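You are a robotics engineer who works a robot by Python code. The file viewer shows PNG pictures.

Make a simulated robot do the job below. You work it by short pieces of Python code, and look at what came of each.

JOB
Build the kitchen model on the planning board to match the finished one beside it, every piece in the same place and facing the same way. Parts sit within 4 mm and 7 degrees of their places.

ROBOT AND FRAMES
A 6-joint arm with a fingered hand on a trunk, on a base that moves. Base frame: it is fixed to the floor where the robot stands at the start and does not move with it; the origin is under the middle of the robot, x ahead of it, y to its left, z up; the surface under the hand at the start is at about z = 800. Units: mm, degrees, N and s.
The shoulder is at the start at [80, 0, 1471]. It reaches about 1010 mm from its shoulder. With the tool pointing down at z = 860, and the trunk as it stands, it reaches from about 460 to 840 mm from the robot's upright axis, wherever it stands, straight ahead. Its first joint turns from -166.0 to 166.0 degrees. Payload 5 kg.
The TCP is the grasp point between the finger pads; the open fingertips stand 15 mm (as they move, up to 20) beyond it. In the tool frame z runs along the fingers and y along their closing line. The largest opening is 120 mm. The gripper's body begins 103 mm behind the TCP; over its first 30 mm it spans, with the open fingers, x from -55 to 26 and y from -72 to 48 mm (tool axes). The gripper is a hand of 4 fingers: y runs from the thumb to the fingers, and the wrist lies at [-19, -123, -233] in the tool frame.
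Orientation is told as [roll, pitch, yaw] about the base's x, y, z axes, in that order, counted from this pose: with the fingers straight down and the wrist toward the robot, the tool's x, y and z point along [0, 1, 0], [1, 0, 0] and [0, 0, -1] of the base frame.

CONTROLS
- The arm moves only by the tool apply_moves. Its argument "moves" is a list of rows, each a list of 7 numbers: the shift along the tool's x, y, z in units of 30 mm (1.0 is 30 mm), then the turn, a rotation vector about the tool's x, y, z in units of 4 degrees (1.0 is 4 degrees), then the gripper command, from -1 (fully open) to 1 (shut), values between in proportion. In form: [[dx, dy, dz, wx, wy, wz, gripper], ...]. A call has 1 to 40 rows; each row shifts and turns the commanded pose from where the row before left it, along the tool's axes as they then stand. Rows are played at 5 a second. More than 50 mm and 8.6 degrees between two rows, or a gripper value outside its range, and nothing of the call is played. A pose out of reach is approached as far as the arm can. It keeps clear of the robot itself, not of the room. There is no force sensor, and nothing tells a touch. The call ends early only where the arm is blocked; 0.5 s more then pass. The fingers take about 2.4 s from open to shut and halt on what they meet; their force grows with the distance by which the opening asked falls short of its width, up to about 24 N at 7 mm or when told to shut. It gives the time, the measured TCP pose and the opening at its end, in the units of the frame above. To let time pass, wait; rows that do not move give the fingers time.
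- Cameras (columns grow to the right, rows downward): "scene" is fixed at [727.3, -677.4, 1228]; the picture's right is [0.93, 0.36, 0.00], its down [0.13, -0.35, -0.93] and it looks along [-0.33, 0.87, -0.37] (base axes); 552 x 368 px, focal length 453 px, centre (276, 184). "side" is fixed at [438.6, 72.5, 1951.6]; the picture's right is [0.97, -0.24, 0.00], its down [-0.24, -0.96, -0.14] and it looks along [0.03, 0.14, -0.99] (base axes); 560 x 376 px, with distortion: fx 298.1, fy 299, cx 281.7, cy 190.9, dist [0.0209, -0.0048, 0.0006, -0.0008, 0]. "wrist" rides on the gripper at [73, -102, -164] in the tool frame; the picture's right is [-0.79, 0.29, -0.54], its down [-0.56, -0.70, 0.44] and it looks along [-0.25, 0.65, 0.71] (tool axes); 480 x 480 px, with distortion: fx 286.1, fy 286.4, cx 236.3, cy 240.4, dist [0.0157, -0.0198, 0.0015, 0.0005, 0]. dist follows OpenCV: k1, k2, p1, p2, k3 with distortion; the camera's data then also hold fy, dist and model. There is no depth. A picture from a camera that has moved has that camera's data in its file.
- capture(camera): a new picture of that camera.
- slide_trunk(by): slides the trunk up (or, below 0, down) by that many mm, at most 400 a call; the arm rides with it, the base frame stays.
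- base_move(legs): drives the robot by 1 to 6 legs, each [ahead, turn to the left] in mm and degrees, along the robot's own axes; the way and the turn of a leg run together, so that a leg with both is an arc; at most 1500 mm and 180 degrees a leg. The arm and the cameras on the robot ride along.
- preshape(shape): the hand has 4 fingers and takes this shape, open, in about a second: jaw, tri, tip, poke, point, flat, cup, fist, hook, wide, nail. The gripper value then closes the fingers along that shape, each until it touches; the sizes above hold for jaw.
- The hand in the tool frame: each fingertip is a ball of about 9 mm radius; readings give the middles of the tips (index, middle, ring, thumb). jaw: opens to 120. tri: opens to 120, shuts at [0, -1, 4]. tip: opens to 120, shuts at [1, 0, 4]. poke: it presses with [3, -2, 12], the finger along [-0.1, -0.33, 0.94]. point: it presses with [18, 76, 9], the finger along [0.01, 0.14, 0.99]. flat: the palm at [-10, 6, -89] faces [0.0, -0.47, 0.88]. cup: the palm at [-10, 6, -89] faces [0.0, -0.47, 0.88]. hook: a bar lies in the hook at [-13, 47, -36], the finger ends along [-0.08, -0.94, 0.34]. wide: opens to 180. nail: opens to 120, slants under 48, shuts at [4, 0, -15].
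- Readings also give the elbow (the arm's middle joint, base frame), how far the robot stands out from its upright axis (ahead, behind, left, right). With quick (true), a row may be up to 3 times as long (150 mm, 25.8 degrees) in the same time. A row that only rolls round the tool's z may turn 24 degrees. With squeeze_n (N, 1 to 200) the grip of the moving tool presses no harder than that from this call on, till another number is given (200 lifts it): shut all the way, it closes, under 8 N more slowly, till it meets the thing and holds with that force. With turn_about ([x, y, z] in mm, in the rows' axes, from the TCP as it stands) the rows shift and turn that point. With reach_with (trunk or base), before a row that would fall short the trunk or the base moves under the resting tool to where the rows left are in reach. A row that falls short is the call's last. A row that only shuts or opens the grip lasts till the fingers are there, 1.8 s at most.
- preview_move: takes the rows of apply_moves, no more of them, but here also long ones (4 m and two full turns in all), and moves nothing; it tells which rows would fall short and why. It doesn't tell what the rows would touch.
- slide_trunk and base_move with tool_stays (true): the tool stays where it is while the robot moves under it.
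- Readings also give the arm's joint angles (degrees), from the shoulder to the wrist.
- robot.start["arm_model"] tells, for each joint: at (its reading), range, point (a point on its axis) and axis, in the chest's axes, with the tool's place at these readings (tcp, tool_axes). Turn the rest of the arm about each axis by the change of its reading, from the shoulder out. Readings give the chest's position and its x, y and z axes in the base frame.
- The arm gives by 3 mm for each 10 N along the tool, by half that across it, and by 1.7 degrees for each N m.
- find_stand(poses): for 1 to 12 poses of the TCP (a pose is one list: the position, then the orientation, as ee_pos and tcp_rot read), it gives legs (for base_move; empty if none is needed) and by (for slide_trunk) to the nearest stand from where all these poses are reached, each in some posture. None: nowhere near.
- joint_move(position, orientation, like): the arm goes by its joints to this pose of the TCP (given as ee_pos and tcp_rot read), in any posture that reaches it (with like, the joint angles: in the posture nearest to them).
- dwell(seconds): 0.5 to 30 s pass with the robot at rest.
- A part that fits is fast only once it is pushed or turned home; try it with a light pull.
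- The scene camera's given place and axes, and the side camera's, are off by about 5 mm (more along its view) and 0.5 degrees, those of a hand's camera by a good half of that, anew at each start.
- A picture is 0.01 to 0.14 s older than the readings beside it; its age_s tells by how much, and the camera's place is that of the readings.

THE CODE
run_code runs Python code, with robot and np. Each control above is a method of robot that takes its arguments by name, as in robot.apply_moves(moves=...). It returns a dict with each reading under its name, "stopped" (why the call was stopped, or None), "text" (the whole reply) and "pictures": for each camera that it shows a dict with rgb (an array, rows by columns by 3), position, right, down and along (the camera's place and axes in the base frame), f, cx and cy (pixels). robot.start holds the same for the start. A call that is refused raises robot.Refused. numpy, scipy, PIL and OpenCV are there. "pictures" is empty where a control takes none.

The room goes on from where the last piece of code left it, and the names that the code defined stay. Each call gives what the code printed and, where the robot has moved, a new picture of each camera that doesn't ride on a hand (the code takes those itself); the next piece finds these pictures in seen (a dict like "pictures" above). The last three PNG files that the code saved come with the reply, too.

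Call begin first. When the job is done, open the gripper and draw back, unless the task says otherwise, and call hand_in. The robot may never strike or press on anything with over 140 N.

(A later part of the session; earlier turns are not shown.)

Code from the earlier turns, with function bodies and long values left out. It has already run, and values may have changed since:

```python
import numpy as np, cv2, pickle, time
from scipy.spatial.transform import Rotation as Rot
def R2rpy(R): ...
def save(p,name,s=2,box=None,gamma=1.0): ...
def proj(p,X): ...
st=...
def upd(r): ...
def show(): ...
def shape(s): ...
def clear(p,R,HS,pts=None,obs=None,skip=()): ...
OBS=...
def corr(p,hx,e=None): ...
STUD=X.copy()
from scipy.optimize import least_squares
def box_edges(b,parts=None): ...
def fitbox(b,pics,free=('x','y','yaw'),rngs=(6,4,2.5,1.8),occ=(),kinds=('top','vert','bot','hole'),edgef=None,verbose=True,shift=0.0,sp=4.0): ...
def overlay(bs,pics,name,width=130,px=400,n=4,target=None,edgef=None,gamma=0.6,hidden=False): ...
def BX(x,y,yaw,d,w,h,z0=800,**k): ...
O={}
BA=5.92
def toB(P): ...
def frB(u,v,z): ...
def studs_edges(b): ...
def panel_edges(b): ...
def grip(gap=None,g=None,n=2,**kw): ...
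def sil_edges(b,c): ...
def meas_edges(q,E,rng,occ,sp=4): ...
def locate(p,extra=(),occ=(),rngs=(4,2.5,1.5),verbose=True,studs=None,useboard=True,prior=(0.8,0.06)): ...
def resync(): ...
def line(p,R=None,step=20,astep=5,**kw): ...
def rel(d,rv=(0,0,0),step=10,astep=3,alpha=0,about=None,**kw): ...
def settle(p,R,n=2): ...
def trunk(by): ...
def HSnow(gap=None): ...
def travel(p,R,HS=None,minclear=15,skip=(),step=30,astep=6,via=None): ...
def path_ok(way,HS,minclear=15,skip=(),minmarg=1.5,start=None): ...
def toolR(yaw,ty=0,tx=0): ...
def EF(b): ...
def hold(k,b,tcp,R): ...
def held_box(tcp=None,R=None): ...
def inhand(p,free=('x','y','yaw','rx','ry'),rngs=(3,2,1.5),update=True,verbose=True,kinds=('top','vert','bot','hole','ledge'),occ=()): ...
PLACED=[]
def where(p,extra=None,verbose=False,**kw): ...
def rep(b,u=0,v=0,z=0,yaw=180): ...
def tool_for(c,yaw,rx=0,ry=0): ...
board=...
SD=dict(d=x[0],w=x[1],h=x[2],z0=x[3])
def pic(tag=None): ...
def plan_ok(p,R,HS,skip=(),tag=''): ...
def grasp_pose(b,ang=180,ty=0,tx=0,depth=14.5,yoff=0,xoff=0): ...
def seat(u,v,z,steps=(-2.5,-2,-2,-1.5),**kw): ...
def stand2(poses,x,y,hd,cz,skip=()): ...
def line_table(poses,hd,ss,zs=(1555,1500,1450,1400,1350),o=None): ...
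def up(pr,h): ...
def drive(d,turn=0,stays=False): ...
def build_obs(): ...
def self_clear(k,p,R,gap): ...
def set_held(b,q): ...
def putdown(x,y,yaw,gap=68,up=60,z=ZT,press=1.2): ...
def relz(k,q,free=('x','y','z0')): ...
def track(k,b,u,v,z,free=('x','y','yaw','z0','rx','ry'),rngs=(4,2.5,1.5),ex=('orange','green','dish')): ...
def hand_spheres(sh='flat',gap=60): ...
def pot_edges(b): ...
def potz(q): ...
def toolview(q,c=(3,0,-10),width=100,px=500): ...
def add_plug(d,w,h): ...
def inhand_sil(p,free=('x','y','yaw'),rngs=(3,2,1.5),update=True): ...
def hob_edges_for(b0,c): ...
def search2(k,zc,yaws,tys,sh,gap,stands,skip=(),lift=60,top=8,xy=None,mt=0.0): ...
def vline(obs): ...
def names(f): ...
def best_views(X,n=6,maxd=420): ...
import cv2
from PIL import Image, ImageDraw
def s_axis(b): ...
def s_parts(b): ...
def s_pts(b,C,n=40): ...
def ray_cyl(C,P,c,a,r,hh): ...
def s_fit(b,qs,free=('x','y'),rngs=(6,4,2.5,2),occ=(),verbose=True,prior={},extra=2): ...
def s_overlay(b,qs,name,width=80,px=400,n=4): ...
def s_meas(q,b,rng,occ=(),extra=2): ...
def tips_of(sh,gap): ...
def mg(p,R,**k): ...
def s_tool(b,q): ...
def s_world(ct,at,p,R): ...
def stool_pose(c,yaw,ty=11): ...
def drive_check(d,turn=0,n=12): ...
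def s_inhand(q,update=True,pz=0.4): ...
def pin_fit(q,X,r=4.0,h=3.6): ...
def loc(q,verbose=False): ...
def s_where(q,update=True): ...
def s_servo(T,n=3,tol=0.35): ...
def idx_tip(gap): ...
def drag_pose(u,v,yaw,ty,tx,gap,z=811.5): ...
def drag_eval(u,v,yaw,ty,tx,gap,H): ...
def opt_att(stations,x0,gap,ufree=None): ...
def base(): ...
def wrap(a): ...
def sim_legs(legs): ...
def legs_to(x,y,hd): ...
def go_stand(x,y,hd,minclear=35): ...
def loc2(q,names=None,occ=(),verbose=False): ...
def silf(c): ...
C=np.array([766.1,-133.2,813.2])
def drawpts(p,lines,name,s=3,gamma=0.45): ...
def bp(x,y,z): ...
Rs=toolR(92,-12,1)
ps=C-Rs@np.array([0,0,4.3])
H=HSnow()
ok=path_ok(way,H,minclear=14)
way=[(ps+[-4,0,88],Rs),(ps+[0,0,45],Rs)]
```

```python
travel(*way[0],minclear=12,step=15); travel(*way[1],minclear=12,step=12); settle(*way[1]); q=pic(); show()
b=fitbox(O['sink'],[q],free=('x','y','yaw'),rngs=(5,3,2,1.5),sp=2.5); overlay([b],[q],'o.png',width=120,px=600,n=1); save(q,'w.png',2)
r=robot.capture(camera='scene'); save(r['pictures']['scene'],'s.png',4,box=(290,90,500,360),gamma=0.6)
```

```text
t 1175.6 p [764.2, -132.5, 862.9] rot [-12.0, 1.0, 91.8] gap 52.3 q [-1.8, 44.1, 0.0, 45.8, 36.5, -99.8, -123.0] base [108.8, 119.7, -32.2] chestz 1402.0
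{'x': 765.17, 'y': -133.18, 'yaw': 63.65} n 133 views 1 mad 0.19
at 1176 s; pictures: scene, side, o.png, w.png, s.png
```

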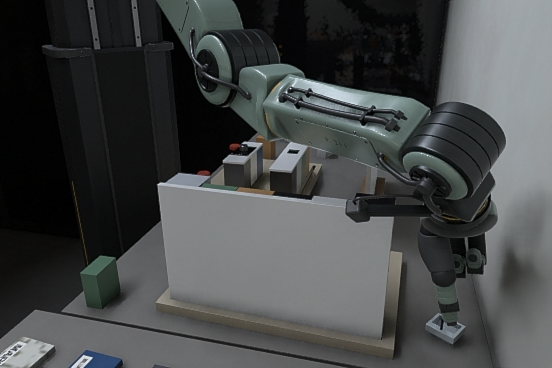

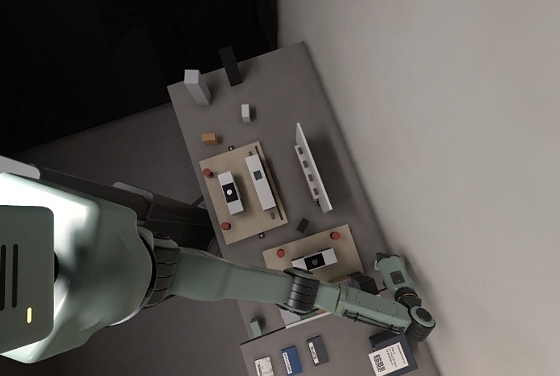

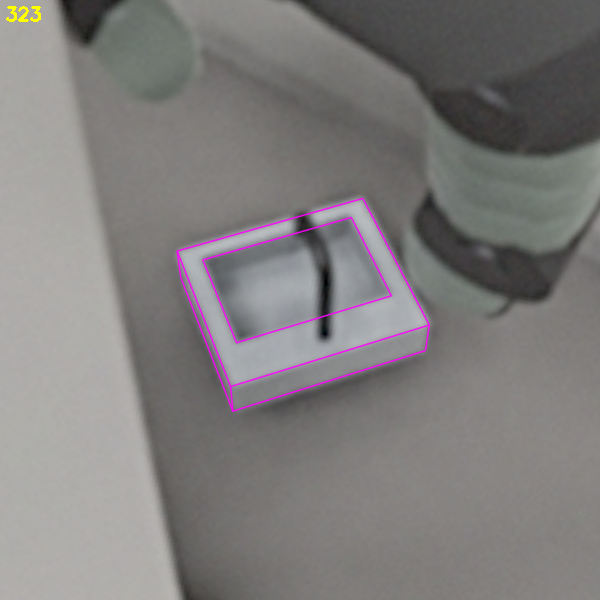

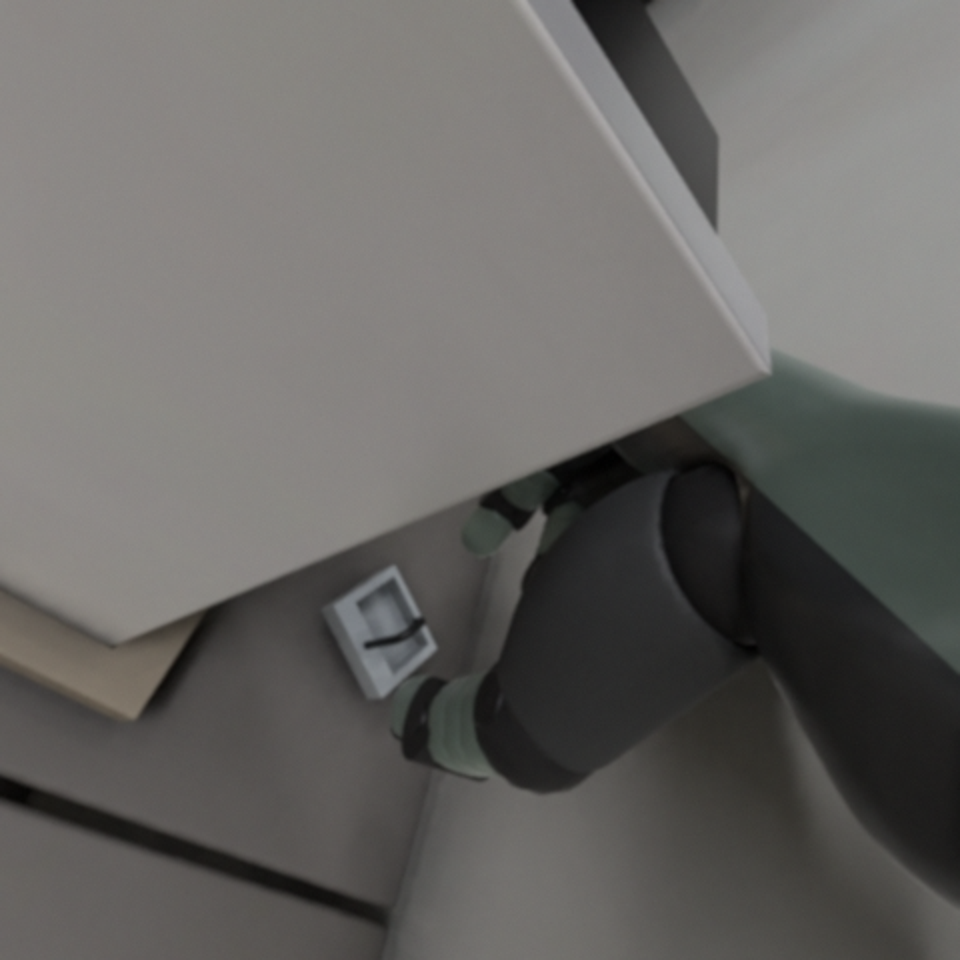

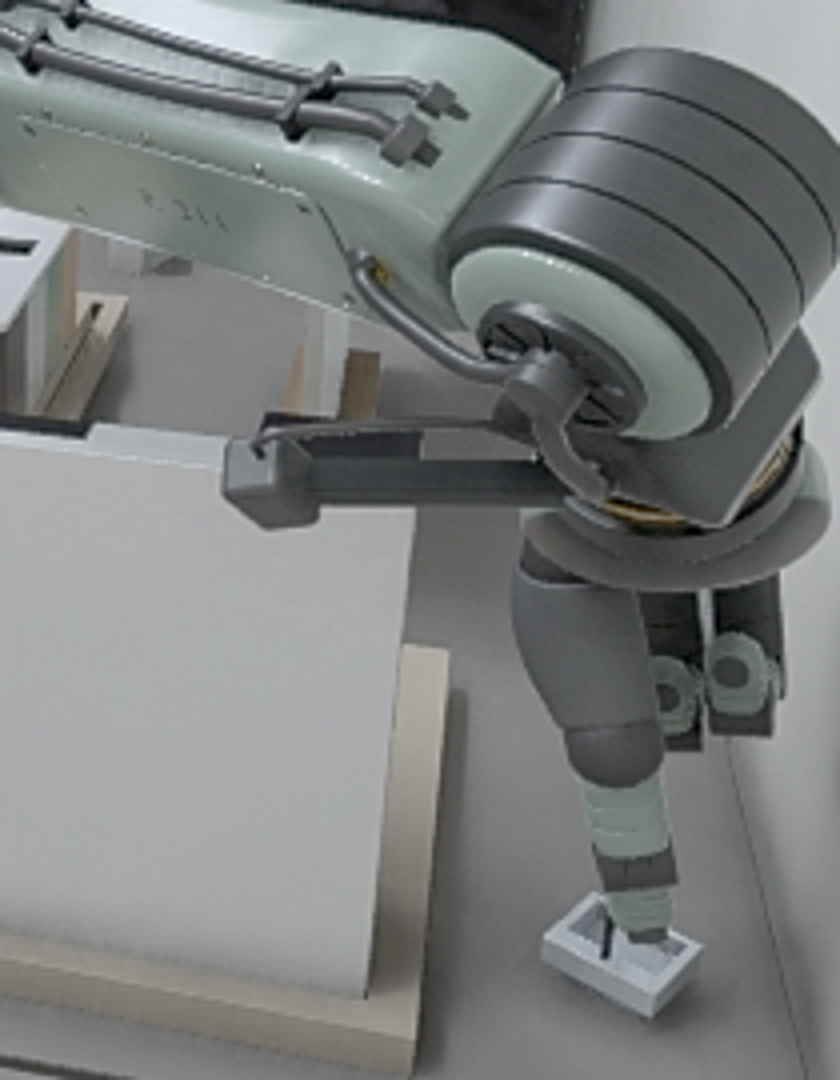

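```python
O['sink'].update(x=b['x'],y=b['y'],yaw=b['yaw']); build_obs()
ps=np.array([b['x']+0.3,b['y']+0.5,812.6])-Rs@np.array([0,0,4.3])
print([round(clear(ps+[0,0,h],Rs,H,skip=('table',))[0],1) for h in (0,10,20,30)], clear(ps,Rs,H,skip=('table','sink','tap')))
line(ps+[0,0,12],Rs,step=10); line(ps,Rs,step=4); settle(ps,Rs)
grip(g=1,n=5,squeeze_n=5); upd(robot.dwell(seconds=0.8)); q=pic(); show(); print(q['tips'])
best=None
for yw in (64,72,80,88):
    f_=fitbox(dict(O['sink'],yaw=yw),[q],free=('x','y','yaw'),rngs=(4,3,2,1.5),sp=2.5)
save(q,'w.png',4,box=(130,220,290,380),gamma=0.6)
```

```text
[np.float64(3.8), np.float64(5.5), np.float64(11.0), np.float64(11.4)] (np.float64(17.791337267035402), 'room')
t 1183.2 p [766.0, -131.2, 818.0] rot [-12.0, 1.0, 91.8] gap 31.1 q [-1.8, 47.2, 0.0, 32.1, 35.9, -91.2, -129.3] base [108.8, 119.7, -32.2] chestz 1402.0
[[0.9, 24.3, 5.6], [-10.7, -2.6, -67.1], [-33.1, -5.8, -76.5], [0.5, -26.3, 3.0]]
{'x': 764.85, 'y': -132.33, 'yaw': 79.52} n 71 views 1 mad 0.32
{'x': 765.09, 'y': -131.56, 'yaw': 83.16} n 73 views 1 mad 0.2
{'x': 765.11, 'y': -131.47, 'yaw': 83.6} n 73 views 1 mad 0.19
{'x': 765.12, 'y': -131.42, 'yaw': 83.6} n 73 views 1 mad 0.21
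at 1183 s; pictures: scene, side, w.png
```

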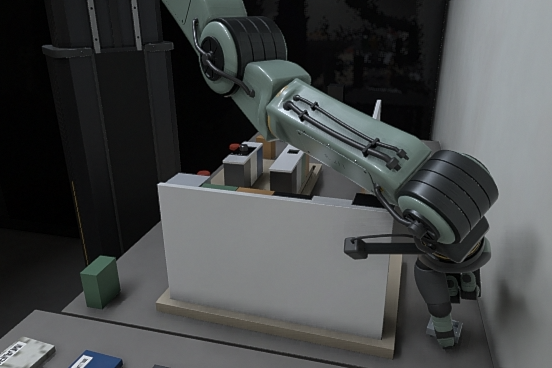

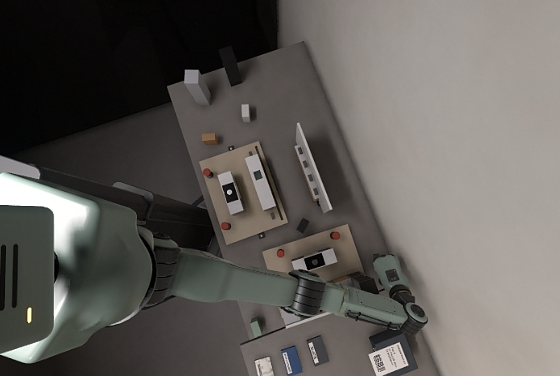

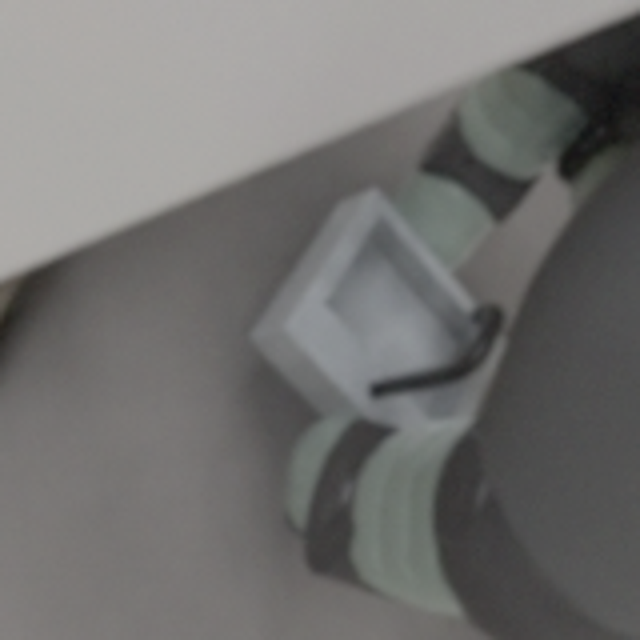

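```python
hold('sink',f_,q['tcp'],q['R']); build_obs(); add_plug(25,31,7.5); print([k for k in OBS if k in('sink','tap')])
rel([0,0,8],step=4); q=pic(); inhand(q,free=('x','y','yaw'),rngs=(3,2,1.5)); print(q['gap'])
H=HSnow(); OBS.pop('tap',None)
way=[(ps+[0,0,45],Rs),(ps+[-4,0,88],Rs),(np.array([746,-20,903.]),Rs)]
ok=path_ok(way,H,minclear=12,skip=('table',)); print(ok); assert ok[0]
line(*way[0],step=12); line(*way[1],step=14); line(*way[2],step=18)
def trunk_safe(by):
    H=HSnow(); c=min([clear(st.cp+[0,0,by*t],st.cR,H) for t in np.linspace(0,1,8)],key=lambda c:c[0]); print('trunk clear',c); assert c[0]>15; trunk(by)
trunk_safe(60)
way=[(np.array([715,30,975.]),toolR(85,-12,1)),(np.array([660,10,1020.]),toolR(50,-12,1)),(np.array([620,10,1070.]),toolR(25,-12,1))]
ok=path_ok(way,H,minclear=14); print(ok); assert ok[0]
travel(*way[-1],via=way[:-1],minclear=14,step=20,astep=4); q=pic(); inhand(q); show(); overlay([held_box(q['tcp'],q['R'])],[q],'o.png',width=110,px=600,n=1)
```

```text
[]
inhand d [-0.16 -0.04  0.   -0.1   0.    0.  ]
31.1
(True, (17.5, 'room'), np.float64(6.973066092648125))
trunk clear (np.float64(24.735626788845025), 'room')
t 1190.9 p [746.7, -17.6, 961.8] rot [-12.0, 1.0, 91.8] gap 32.4 q [-10.5, 31.8, 0.0, 74.6, 39.4, -107.6, -105.6] base [108.8, 119.7, -32.2] chestz 1462.0
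(True, (28.0, 'room'), np.float64(7.321110936102883))
inhand d [ 0.44 -0.98  0.   -1.49 -4.29 -2.23]
t 1196.0 p [618.0, 8.5, 1070.4] rot [-12.0, 0.8, 25.1] gap 31.5 q [-16.0, 7.3, 0.0, 134.0, 15.9, -105.7, -36.0] base [108.8, 119.7, -32.2] chestz 1462.0
at 1196 s; pictures: scene, side, o.png
```

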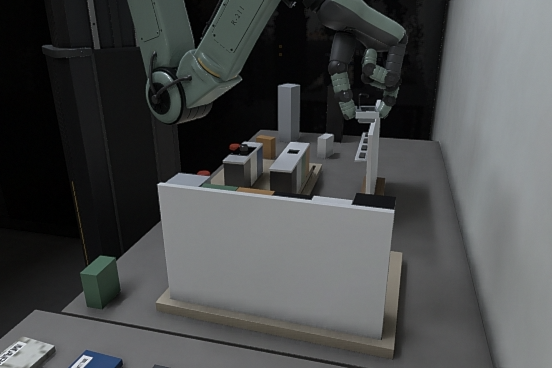

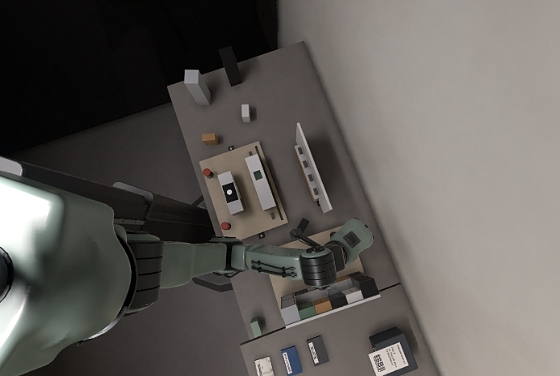

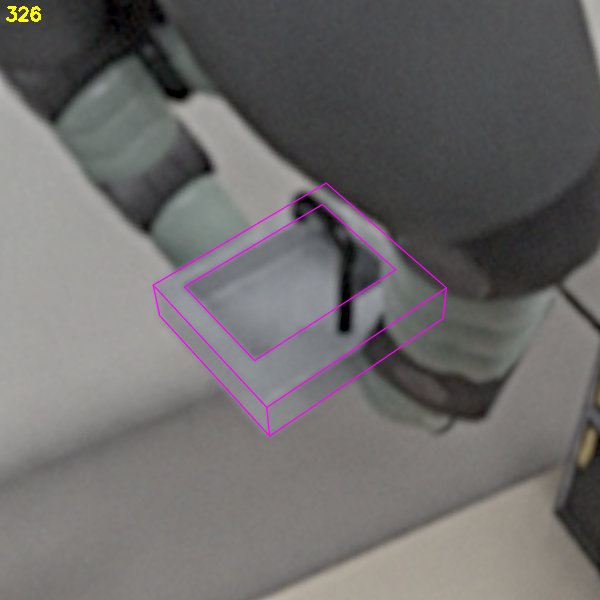

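```python
print(sim_legs([(-320,0)])); drive(-320)
for fy in (60,75,90):
    p1,R1=tool_for(np.array([530,530,807.2]),fy); print(fy,R2rpy(R1).round(1),end=''); plan_ok(p1,R1,HSnow(),skip=('table',))
    p2,R2=grasp_pose(dict(O.get('sink',held_box()),x=530,y=530,z0=807.2,yaw=fy,rx=0,ry=0),ang=90,depth=0); print('    regrip',clear(p2,R2,hand_spheres('tip',56),skip=('table',)),mg(p2,R2))
p1,R1=tool_for(np.array([530,530,807.2+40]),75)
travel(p1,R1,minclear=14,step=22,astep=4); q=pic(); inhand(q); show(); overlay([held_box(q['tcp'],q['R'])],[q],'o.png',width=110,px=600,n=1); print(held_box())
```

```text
((np.float64(73.39581853535043), 'panel'), np.float64(394.16941789032796), (array([-162.,  290.]), np.float64(-32.2)))
t 1199.9 p [347.7, 178.9, 1070.3] rot [-12.0, 0.8, 25.2] gap 30.2 q [-16.0, 7.3, 0.0, 134.0, 15.9, -105.7, -36.0] base [-161.0, 289.3, -32.0] chestz 1460.8
60 [-7.4  2.5 70. ] clear 43.3 panel marg 29.4
    regrip (np.float64(45.04322376989889), 'tallK') 26.025781358751694
75 [-7.4  2.5 85. ] clear 20.6 panel marg 12.2
    regrip (np.float64(44.776665977086125), 'w_white') 36.83059600976475
90 [ -7.4   2.5 100. ] clear 1.5 panel marg None
    regrip (np.float64(45.49819248629299), 'w_white') 42.43584274029825
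inhand d [-0.45 -0.22  0.    0.26  1.09  3.51]
t 1205.1 p [528.8, 530.8, 856.9] rot [-7.5, 2.3, 84.8] gap 31.4 q [-48.1, 40.3, 0.0, 42.5, 32.4, -66.1, -80.3] base [-161.1, 289.3, -32.0] chestz 1460.8
{'x': np.float64(529.0893324089492), 'y': np.float64(529.7810030303517), 'yaw': np.float64(75.22217059811749), 'd': 34.2, 'w': 40.3, 'h': 8.9, 'z0': np.float64(846.821586907089), 'hd': 21.3, 'hw': 32.0, 'hx': 2.5, 'hy': 0.0, 'rx': np.float64(1.0087576341753046), 'ry': np.float64(3.5460745483495915)}
at 1205 s; pictures: scene, side, o.png
```

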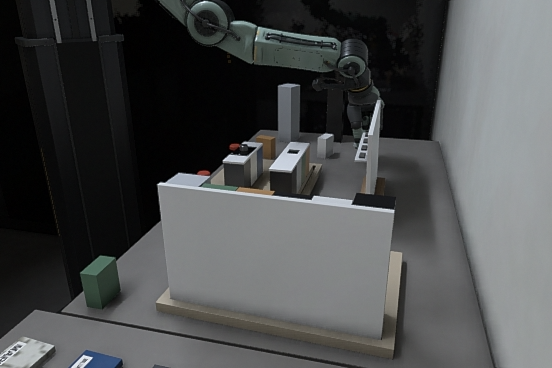

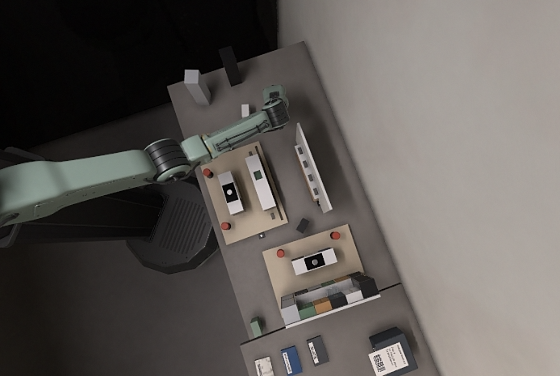

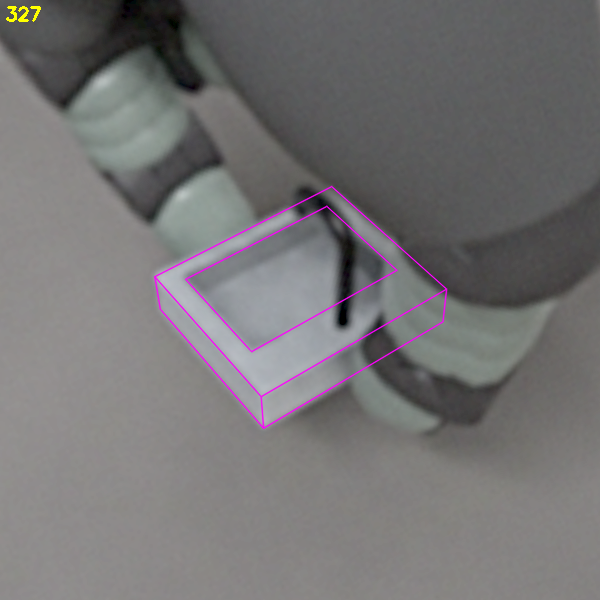

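```python
Rn=toolR(82,-12,1); pn=np.array([530,532,818.0]); print(clear(pn,Rn,HSnow(),skip=('table',)))
line(pn+[0,0,12],Rn,step=10); line(pn+[0,0,0.3],Rn,step=4); settle(pn,Rn)
hb=held_box(); grip(40,squeeze_n=10); grip(56); st.held=None
rel([0,0,45],step=10); qa=pic()
O['sink']=dict(hb,z0=807.2,rx=0.,ry=0.); b=fitbox(O['sink'],[qa],free=('x','y','yaw'),rngs=(5,3,2,1.5),sp=2.5); O['sink']=b; build_obs()
Rg=toolR(b['yaw']-90,0,0); pg=np.array([b['x'],b['y'],816.1-2.3+4.3])
travel(pg+[0,0,50]+Rg@np.array([-25,0,0.]),Rg,minclear=14); qb=pic()
line(pg+[0,0,40],Rg); settle(pg+[0,0,40],Rg); qc=pic(); show()
b2=fitbox(b,[qb,qc],free=('x','y','yaw'),rngs=(4,2.5,1.5),sp=2.0); b3=fitbox(b,[qa,qb,qc],free=('x','y','yaw','d','w','h','z0','hd','hw','hx'),rngs=(3,2,1.5),sp=2.0)
overlay([b3],[qa,qb,qc],'o.png',width=90,px=500,n=3)
```

```text
(np.float64(39.13629521388923), 'panel')
{'x': 529.67, 'y': 530.31, 'yaw': 73.39} n 134 views 1 mad 0.21
t 1220.6 p [529.7, 530.5, 857.2] rot [0.1, 0.0, -16.6] gap 53.2 q [-62.9, 31.2, 0.0, 58.1, -29.1, -65.4, 54.2] base [-161.1, 289.3, -32.0] chestz 1460.8
{'x': 528.56, 'y': 532.47, 'yaw': 73.09} n 294 views 2 mad 0.3
{'x': 529.43, 'y': 531.55, 'yaw': 73.46, 'd': 34.36, 'w': 40.44, 'h': 0.29, 'z0': 813.68, 'hd': 22.78, 'hw': 32.92, 'hx': 2.99} n 469 views 3 mad 0.21
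at 1221 s; pictures: scene, side, o.png
```

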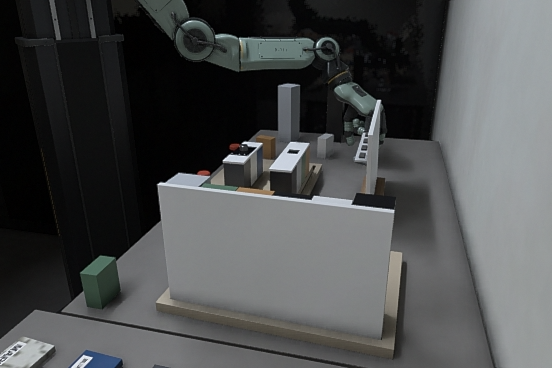

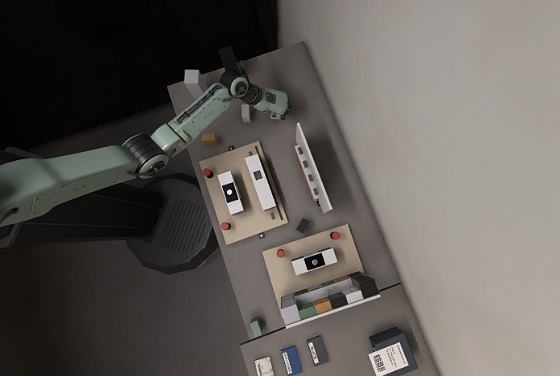

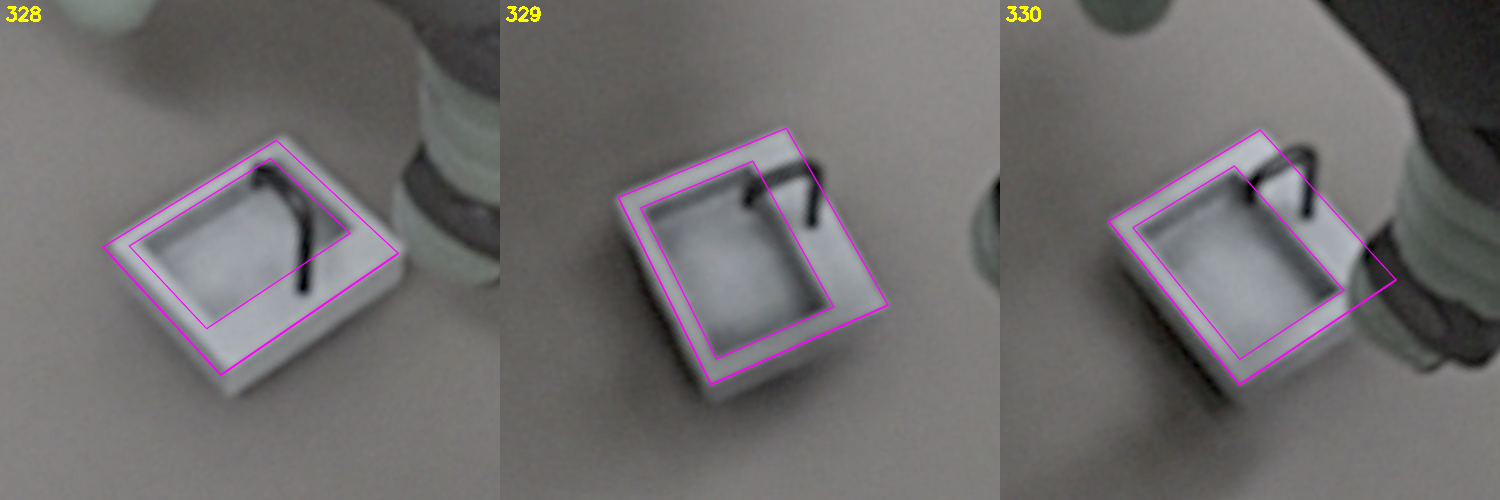

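```python
ql=[loc2(x,verbose=True) for x in (qa,qb,qc)]
g=dict(b,d=34.3,w=40.4,h=8.9,z0=806,hd=22.3,hw=32.5,hx=2.9)
for S_ in (ql,[qa,qb,qc],ql[1:]):
    f_=fitbox(g,S_,free=('x','y','yaw','z0','d','w','hd','hw','hx'),rngs=(3,2,1.5),sp=2.0,kinds=('top','hole'))
for qq in ql: fitbox(g,[qq],free=('x','y','yaw','z0'),rngs=(3,2,1.5),sp=2.0,kinds=('top','hole'))
f2_=fitbox(f_,ql,free=('x','y','yaw','z0'),rngs=(3,2,1.5),sp=2.0,kinds=('top','hole'))
overlay([f2_],ql,'o.png',width=90,px=500,n=3)
```

```text
locate: too few 0
locate n 176 e [ 0.43 -2.77 -4.1  -0.    0.07 -0.03] mad 0.27
locate n 105 e [ 0.27  0.33 -0.39  0.02 -0.02 -0.01] mad 0.12
{'x': 527.9, 'y': 530.68, 'yaw': 73.26, 'z0': 807.2, 'd': 33.72, 'w': 40.0, 'hd': 22.29, 'hw': 34.63, 'hx': 2.98} n 333 views 3 mad 0.32
{'x': 529.44, 'y': 531.56, 'yaw': 73.46, 'z0': 805.06, 'd': 34.37, 'w': 40.43, 'hd': 22.78, 'hw': 32.93, 'hx': 2.98} n 365 views 3 mad 0.24
{'x': 533.94, 'y': 525.31, 'yaw': 73.42, 'z0': 790.17, 'd': 36.19, 'w': 42.69, 'hd': 24.11, 'hw': 35.19, 'hx': 3.08} n 254 views 2 mad 0.2
{'x': 530.14, 'y': 530.53, 'yaw': 73.62, 'z0': 806.42} n 128 views 1 mad 0.14
{'x': 529.32, 'y': 529.22, 'yaw': 73.4, 'z0': 801.61} n 125 views 1 mad 0.15
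{'x': 529.41, 'y': 531.96, 'yaw': 73.56, 'z0': 804.85} n 117 views 1 mad 0.16
{'x': 534.02, 'y': 525.04, 'yaw': 73.55, 'z0': 789.24} n 335 views 3 mad 0.19
at 1221 s; pictures: o.png
```

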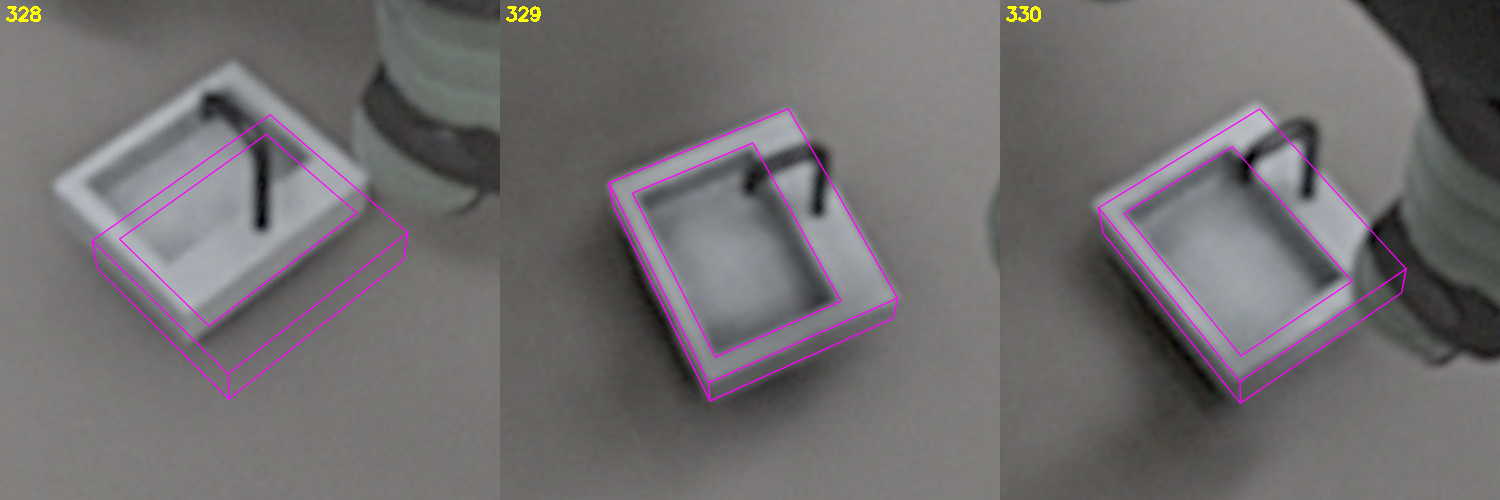

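```python
O['sink']=dict(b,x=529.3,y=531.7,yaw=73.4,d=34.3,w=40.4,h=8.9,z0=805.8,hd=22.5,hw=32.7,hx=2.95); build_obs()
rel([0,0,35],step=15); print(clear(st.cp,st.cR,hand_spheres('tri',120))); shape('tri'); grip(54)
Rg=toolR(73.4-90,0,-1); pg=np.array([529.3,531.7,816.6])+Rg@np.array([0,0.8,0])
line(pg+[0,0,30],Rg,step=15); line(pg+[0,0,8],Rg,step=8); line(pg,Rg,step=3); settle(pg,Rg); q=pic()
bb=fitbox(O['sink'],[q],free=('x','y','yaw'),kinds=('top','hole'),rngs=(3,2,1.5),sp=2); print('in tool',((np.array([bb['x'],bb['y'],814.7])-q['tcp'])@q['R']).round(1),q['tcp'].round(1))
f_=fitbox(O['sink'],[q],free=('x','y','yaw','z0'),kinds=('top','hole'),rngs=(3,2,1.5),sp=2)
f_=fitbox(O['sink'],[q,qc,qb],free=('x','y','yaw','z0'),kinds=('top','hole'),rngs=(3,2,1.5),sp=2)
overlay([bb],[q],'o.png',width=100,px=600,n=1)
```

```text
(np.float64(36.656752317092035), 'w_white')
{'x': 528.51, 'y': 531.07, 'yaw': 74.12} n 95 views 1 mad 0.11
in tool [-0.8  0.1  0.8] [528.6 531.9 815.5]
{'x': 528.52, 'y': 531.09, 'yaw': 74.23, 'z0': 805.8} n 94 views 1 mad 0.12
{'x': 528.67, 'y': 532.06, 'yaw': 73.53, 'z0': 806.43} n 334 views 3 mad 0.24
at 1230 s; pictures: scene, side, o.png
```

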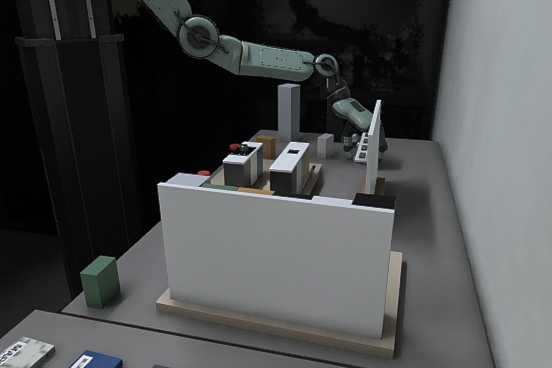

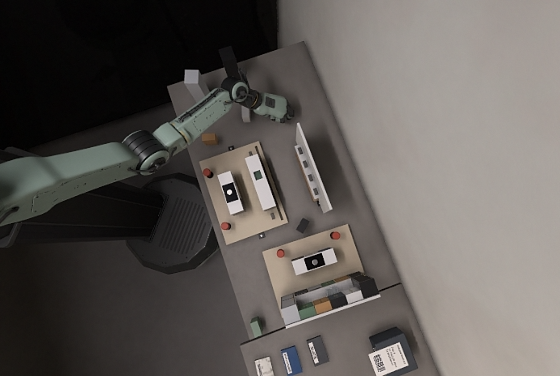

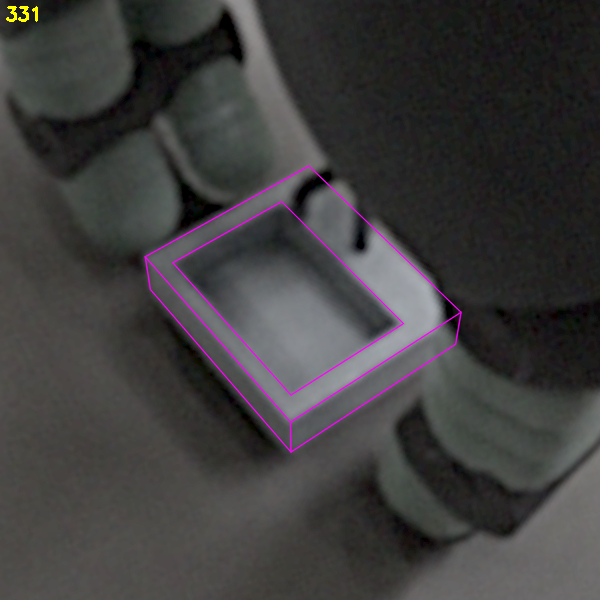

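```python
rel([0,0,1.7],step=2)
grip(g=1,n=5,squeeze_n=5); q=pic(); print(q['gap'],q['tips'],q['tcp'].round(1))
bb=fitbox(dict(O['sink'],x=528.5,y=531.1,z0=806.1),[q],free=('x','y','yaw'),kinds=('top','hole'),rngs=(4,3,2,1.5),sp=2)
hold('sink',bb,q['tcp'],q['R']); build_obs(); add_plug(25,31,6.5); OBS.pop('tap',None); print(st.held['ct'].round(2))
rel([0,0,8],step=4); rel([0,0,25],step=10); q=pic(); inhand(q,free=('x','y','yaw'),kinds=('top','hole')); print(q['gap'])
overlay([held_box(q['tcp'],q['R'])],[q],'o.png',width=100,px=600,n=1)
p1,R1=tool_for(frB(-0.2,25.3,891.1+14),BA+180); print(R2rpy(R1).round(1)); plan_ok(p1,R1,HSnow()); print(toB(np.array([O['top_long']['x'],O['top_long']['y'],0])),O['top_long']['yaw'])
```

```text
34.9 [[11.7, 26.2, 3.3], [-11.1, 27.0, 5.2], [-33.5, -7.0, -76.3], [0.2, -28.6, 4.3]] [530.1 532.1 817.7]
{'x': 528.74, 'y': 531.17, 'yaw': 73.74} n 48 views 1 mad 0.14
[-1.17 -1.24 11.61]
inhand d [0.17 0.02 0.   0.54 0.   0.  ]
34.9
[-0.3 -1.  95.1]
 clear 6.5 top_long marg 5.8
[-0.31 -0.16  0.  ] 185.72139299740914
at 1235 s; pictures: scene, side, o.png
```

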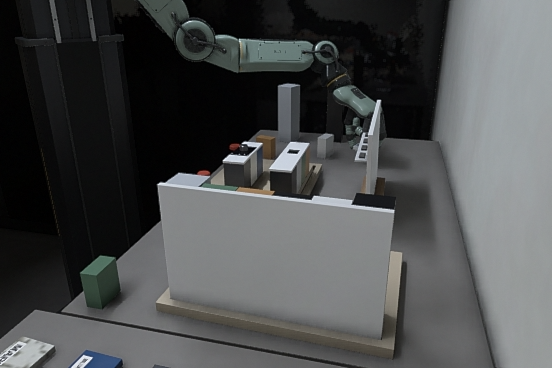

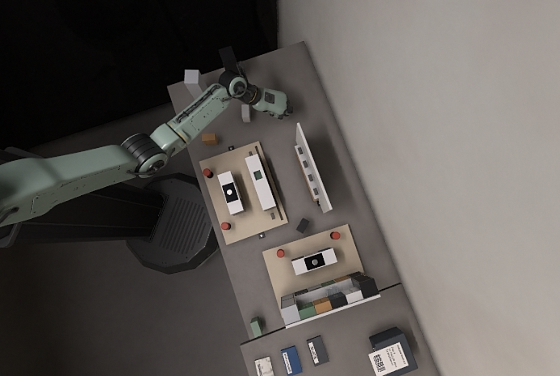

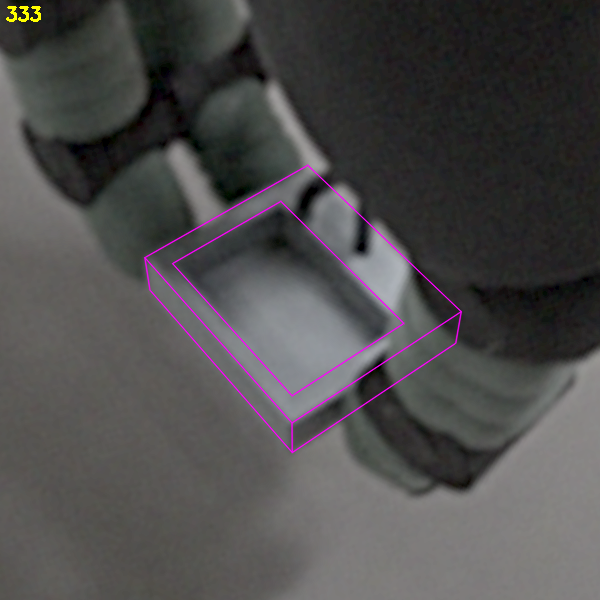

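```python
trunk_safe(50)
SU,SV=-0.35,25.35
p1,R1=tool_for(frB(SU,SV,891.1+18),BA+180-0.2); plan_ok(p1,R1,HSnow())
travel(p1,R1,via=[(np.array([470,470,965.]),toolR(20,0,-1)),(np.array([420,350,965.]),toolR(70,0,-1))],minclear=8,step=24,astep=5); q=pic(); show()
inhand(q,free=('x','y','yaw'),kinds=('top','hole')); b,ql=where(q,verbose=True)[:2]; print(rep(b,SU,SV,891.1))
overlay([b,O['top_long']],[ql],'o.png',width=130,px=800,n=1)
```

```text
trunk clear (np.float64(32.57607239592534), 'table')
t 1237.5 p [527.8, 532.5, 900.2] rot [-0.3, -1.1, -16.5] gap 34.9 q [-63.6, 31.1, 0.0, 56.7, -31.0, -64.0, 56.0] base [-161.1, 289.3, -32.0] chestz 1512.3
 clear 10.5 top_long marg 11.8
t 1243.3 p [404.4, 294.8, 920.2] rot [-0.1, -1.4, 94.8] gap 35.9 q [-23.6, 22.4, 0.0, 74.1, 38.4, -103.1, -96.3] base [-161.1, 289.3, -32.0] chestz 1512.3
inhand d [-0.58 -0.21  0.   -0.9   0.    0.  ]
locate n 237 e [-0.48  1.05  1.23 -0.21  0.07 -0.01] mad 0.36
[-1.16  0.99 17.92 -1.28 -0.17 -0.3 ]
at 1243 s; pictures: scene, side, o.png
```

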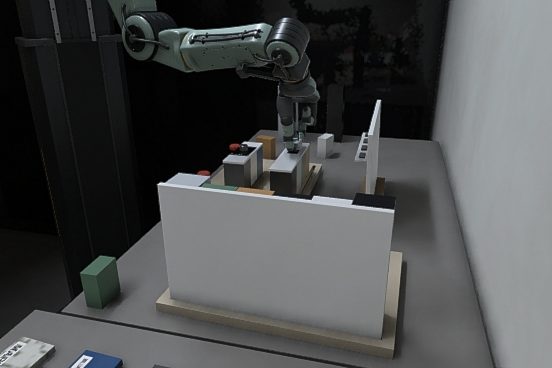

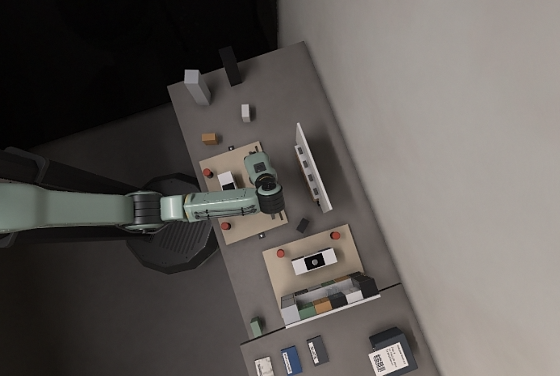

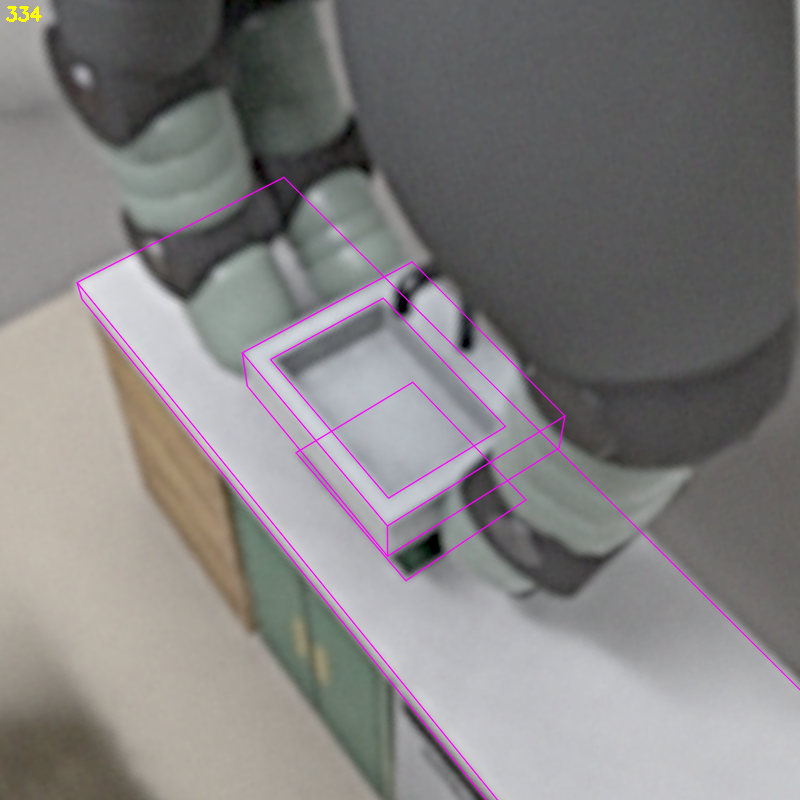

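```python
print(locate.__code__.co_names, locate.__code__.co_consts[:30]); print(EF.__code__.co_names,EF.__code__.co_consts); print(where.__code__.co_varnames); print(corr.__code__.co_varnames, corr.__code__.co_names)
M=meas_edges(ql,sil_edges(O['top_long'],ql['position']),2,[],4); print(len(M),M[0]); print(board, SD)
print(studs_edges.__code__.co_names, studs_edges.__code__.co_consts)
```

```text
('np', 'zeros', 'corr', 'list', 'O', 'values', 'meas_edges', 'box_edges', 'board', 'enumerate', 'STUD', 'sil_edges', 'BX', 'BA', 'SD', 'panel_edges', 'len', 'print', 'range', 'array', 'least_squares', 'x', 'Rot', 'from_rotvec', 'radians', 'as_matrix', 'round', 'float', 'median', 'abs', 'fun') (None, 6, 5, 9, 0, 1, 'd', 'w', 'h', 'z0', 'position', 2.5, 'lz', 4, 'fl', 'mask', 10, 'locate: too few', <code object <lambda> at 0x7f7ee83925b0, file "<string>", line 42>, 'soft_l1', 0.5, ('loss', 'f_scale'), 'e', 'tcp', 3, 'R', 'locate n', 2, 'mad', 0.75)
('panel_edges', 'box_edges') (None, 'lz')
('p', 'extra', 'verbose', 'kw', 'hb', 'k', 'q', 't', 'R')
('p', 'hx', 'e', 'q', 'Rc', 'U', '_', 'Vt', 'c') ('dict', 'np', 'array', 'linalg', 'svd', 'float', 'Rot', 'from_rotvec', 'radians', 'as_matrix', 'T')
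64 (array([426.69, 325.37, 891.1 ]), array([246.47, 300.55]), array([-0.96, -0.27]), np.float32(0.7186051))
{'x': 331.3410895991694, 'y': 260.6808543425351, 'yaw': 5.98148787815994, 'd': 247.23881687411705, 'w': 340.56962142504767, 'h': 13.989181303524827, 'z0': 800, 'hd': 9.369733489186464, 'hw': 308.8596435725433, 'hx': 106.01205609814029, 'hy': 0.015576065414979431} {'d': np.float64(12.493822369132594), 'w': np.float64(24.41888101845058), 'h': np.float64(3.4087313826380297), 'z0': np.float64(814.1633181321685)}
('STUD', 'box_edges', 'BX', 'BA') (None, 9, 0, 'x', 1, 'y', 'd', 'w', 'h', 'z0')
at 1243 s; pictures: none, as the robot has not moved
```

```python
def lm_edges(k,b,C):
    if k.startswith('top_'): return sil_edges(b,C)+[e for e in box_edges(b) if e[4]=='hole' and k=='top_long' and 'sink' not in PLACED]
    if k in('blue','white','dark','orange','green','dish','oven'): return [e for e in box_edges(b) if e[4] in('vert','bot')]
    if k=='panel': return panel_edges(b)
    return box_edges(b)
def locate3(q,names=None,held=True,rngs=(4,2.5,1.5),prior=(1.0,0.08),verbose=True,draw=None):
    names=[k for k in (PLACED if names is None else names) if k!='sink']; e=np.zeros(6); p=q
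    Rc=lambda p:np.c_[p['right'],p['down'],p['along']]
    def app(e):
        dR=Rot.from_rotvec(np.radians(e[3:])).as_matrix(); c0=q['tcp']; p=dict(q)
        p['position']=c0+e[:3]+dR@(q['position']-c0); p['right'],p['down'],p['along']=(dR@Rc(q)).T; p['tcp']=c0+e[:3]; p['R']=dR@q['R']; return p
    for rng in rngs:
        p=app(e); C=p['position']; hb=[held_box(p['tcp'],p['R'])] if (held and st.held) else []; M=[]
        allb={k:b for k,b in O.items()}
        M+=[m+('board',) for m in meas_edges(p,[x for x in box_edges(board) if x[4] in('top','hole','vert')],rng,list(allb.values())+hb,5)]
        for k in names:
            M+=[m+(k,) for m in meas_edges(p,lm_edges(k,O[k],C),rng,[b for j,b in allb.items() if j!=k]+hb,4)]
        for j,k in ((0,'tallK'),(5,'fridge')):
            if k not in PLACED:
                sb_=BX(STUD[j][0],STUD[j][1],BA,SD['d'],SD['w'],SD['h'],SD['z0']); M+=[m+('stud',) for m in meas_edges(p,sil_edges(sb_,C),rng,list(allb.values())+hb,2.5)]
        P=np.array([m[0] for m in M]); U=np.array([m[1] for m in M]); N=np.array([m[2] for m in M]); W=np.array([m[3] for m in M])
        f=lambda e:np.r_[((proj(app(e),P)-U)*N).sum(1)*W,e[:3]/prior[0]*.5,e[3:]/prior[1]*.5]
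        s=least_squares(f,e,loss='soft_l1',f_scale=0.4); e=s.x
    p=app(e); r=((proj(p,P)-U)*N).sum(1)
    if verbose: print('loc3 n',len(M),'e',e.round(2),'mad %.2f'%np.median(abs(r)),{k:sum(m[4]==k for m in M) for k in dict.fromkeys(m[4] for m in M)})
    if draw:
        z=2.5; im=cv2.resize((255*(q['rgb']/255.)**0.65).astype(np.uint8),None,fx=z,fy=z,interpolation=cv2.INTER_CUBIC)
        for u_,n_,r_ in zip(U,N,r):
            a=(u_+.5)*z; cv2.line(im,tuple(a.round().astype(int)),tuple((a+n_*r_*z*8).round().astype(int)),(255,0,0),1); cv2.circle(im,tuple(a.round().astype(int)),1,(0,255,0),-1)
        Image.fromarray(im).save(draw)
    return p
p3_=locate3(q,draw='l.png'); b=held_box(p3_['tcp'],p3_['R']); print(rep(b,SU,SV,891.1))
overlay([b,O['top_long']],[p3_],'o.png',width=130,px=800,n=1)
```

```text
loc3 n 194 e [-1.19  0.52  0.36 -0.13 -0.11 -0.11] mad 0.17 {'board': 41, 'orange': 29, 'green': 14, 'dish': 14, 'top_isl': 30, 'top_long': 66}
[-1.66  1.14 17.53 -1.39 -0.24 -0.12]
at 1243 s; pictures: l.png, o.png
```

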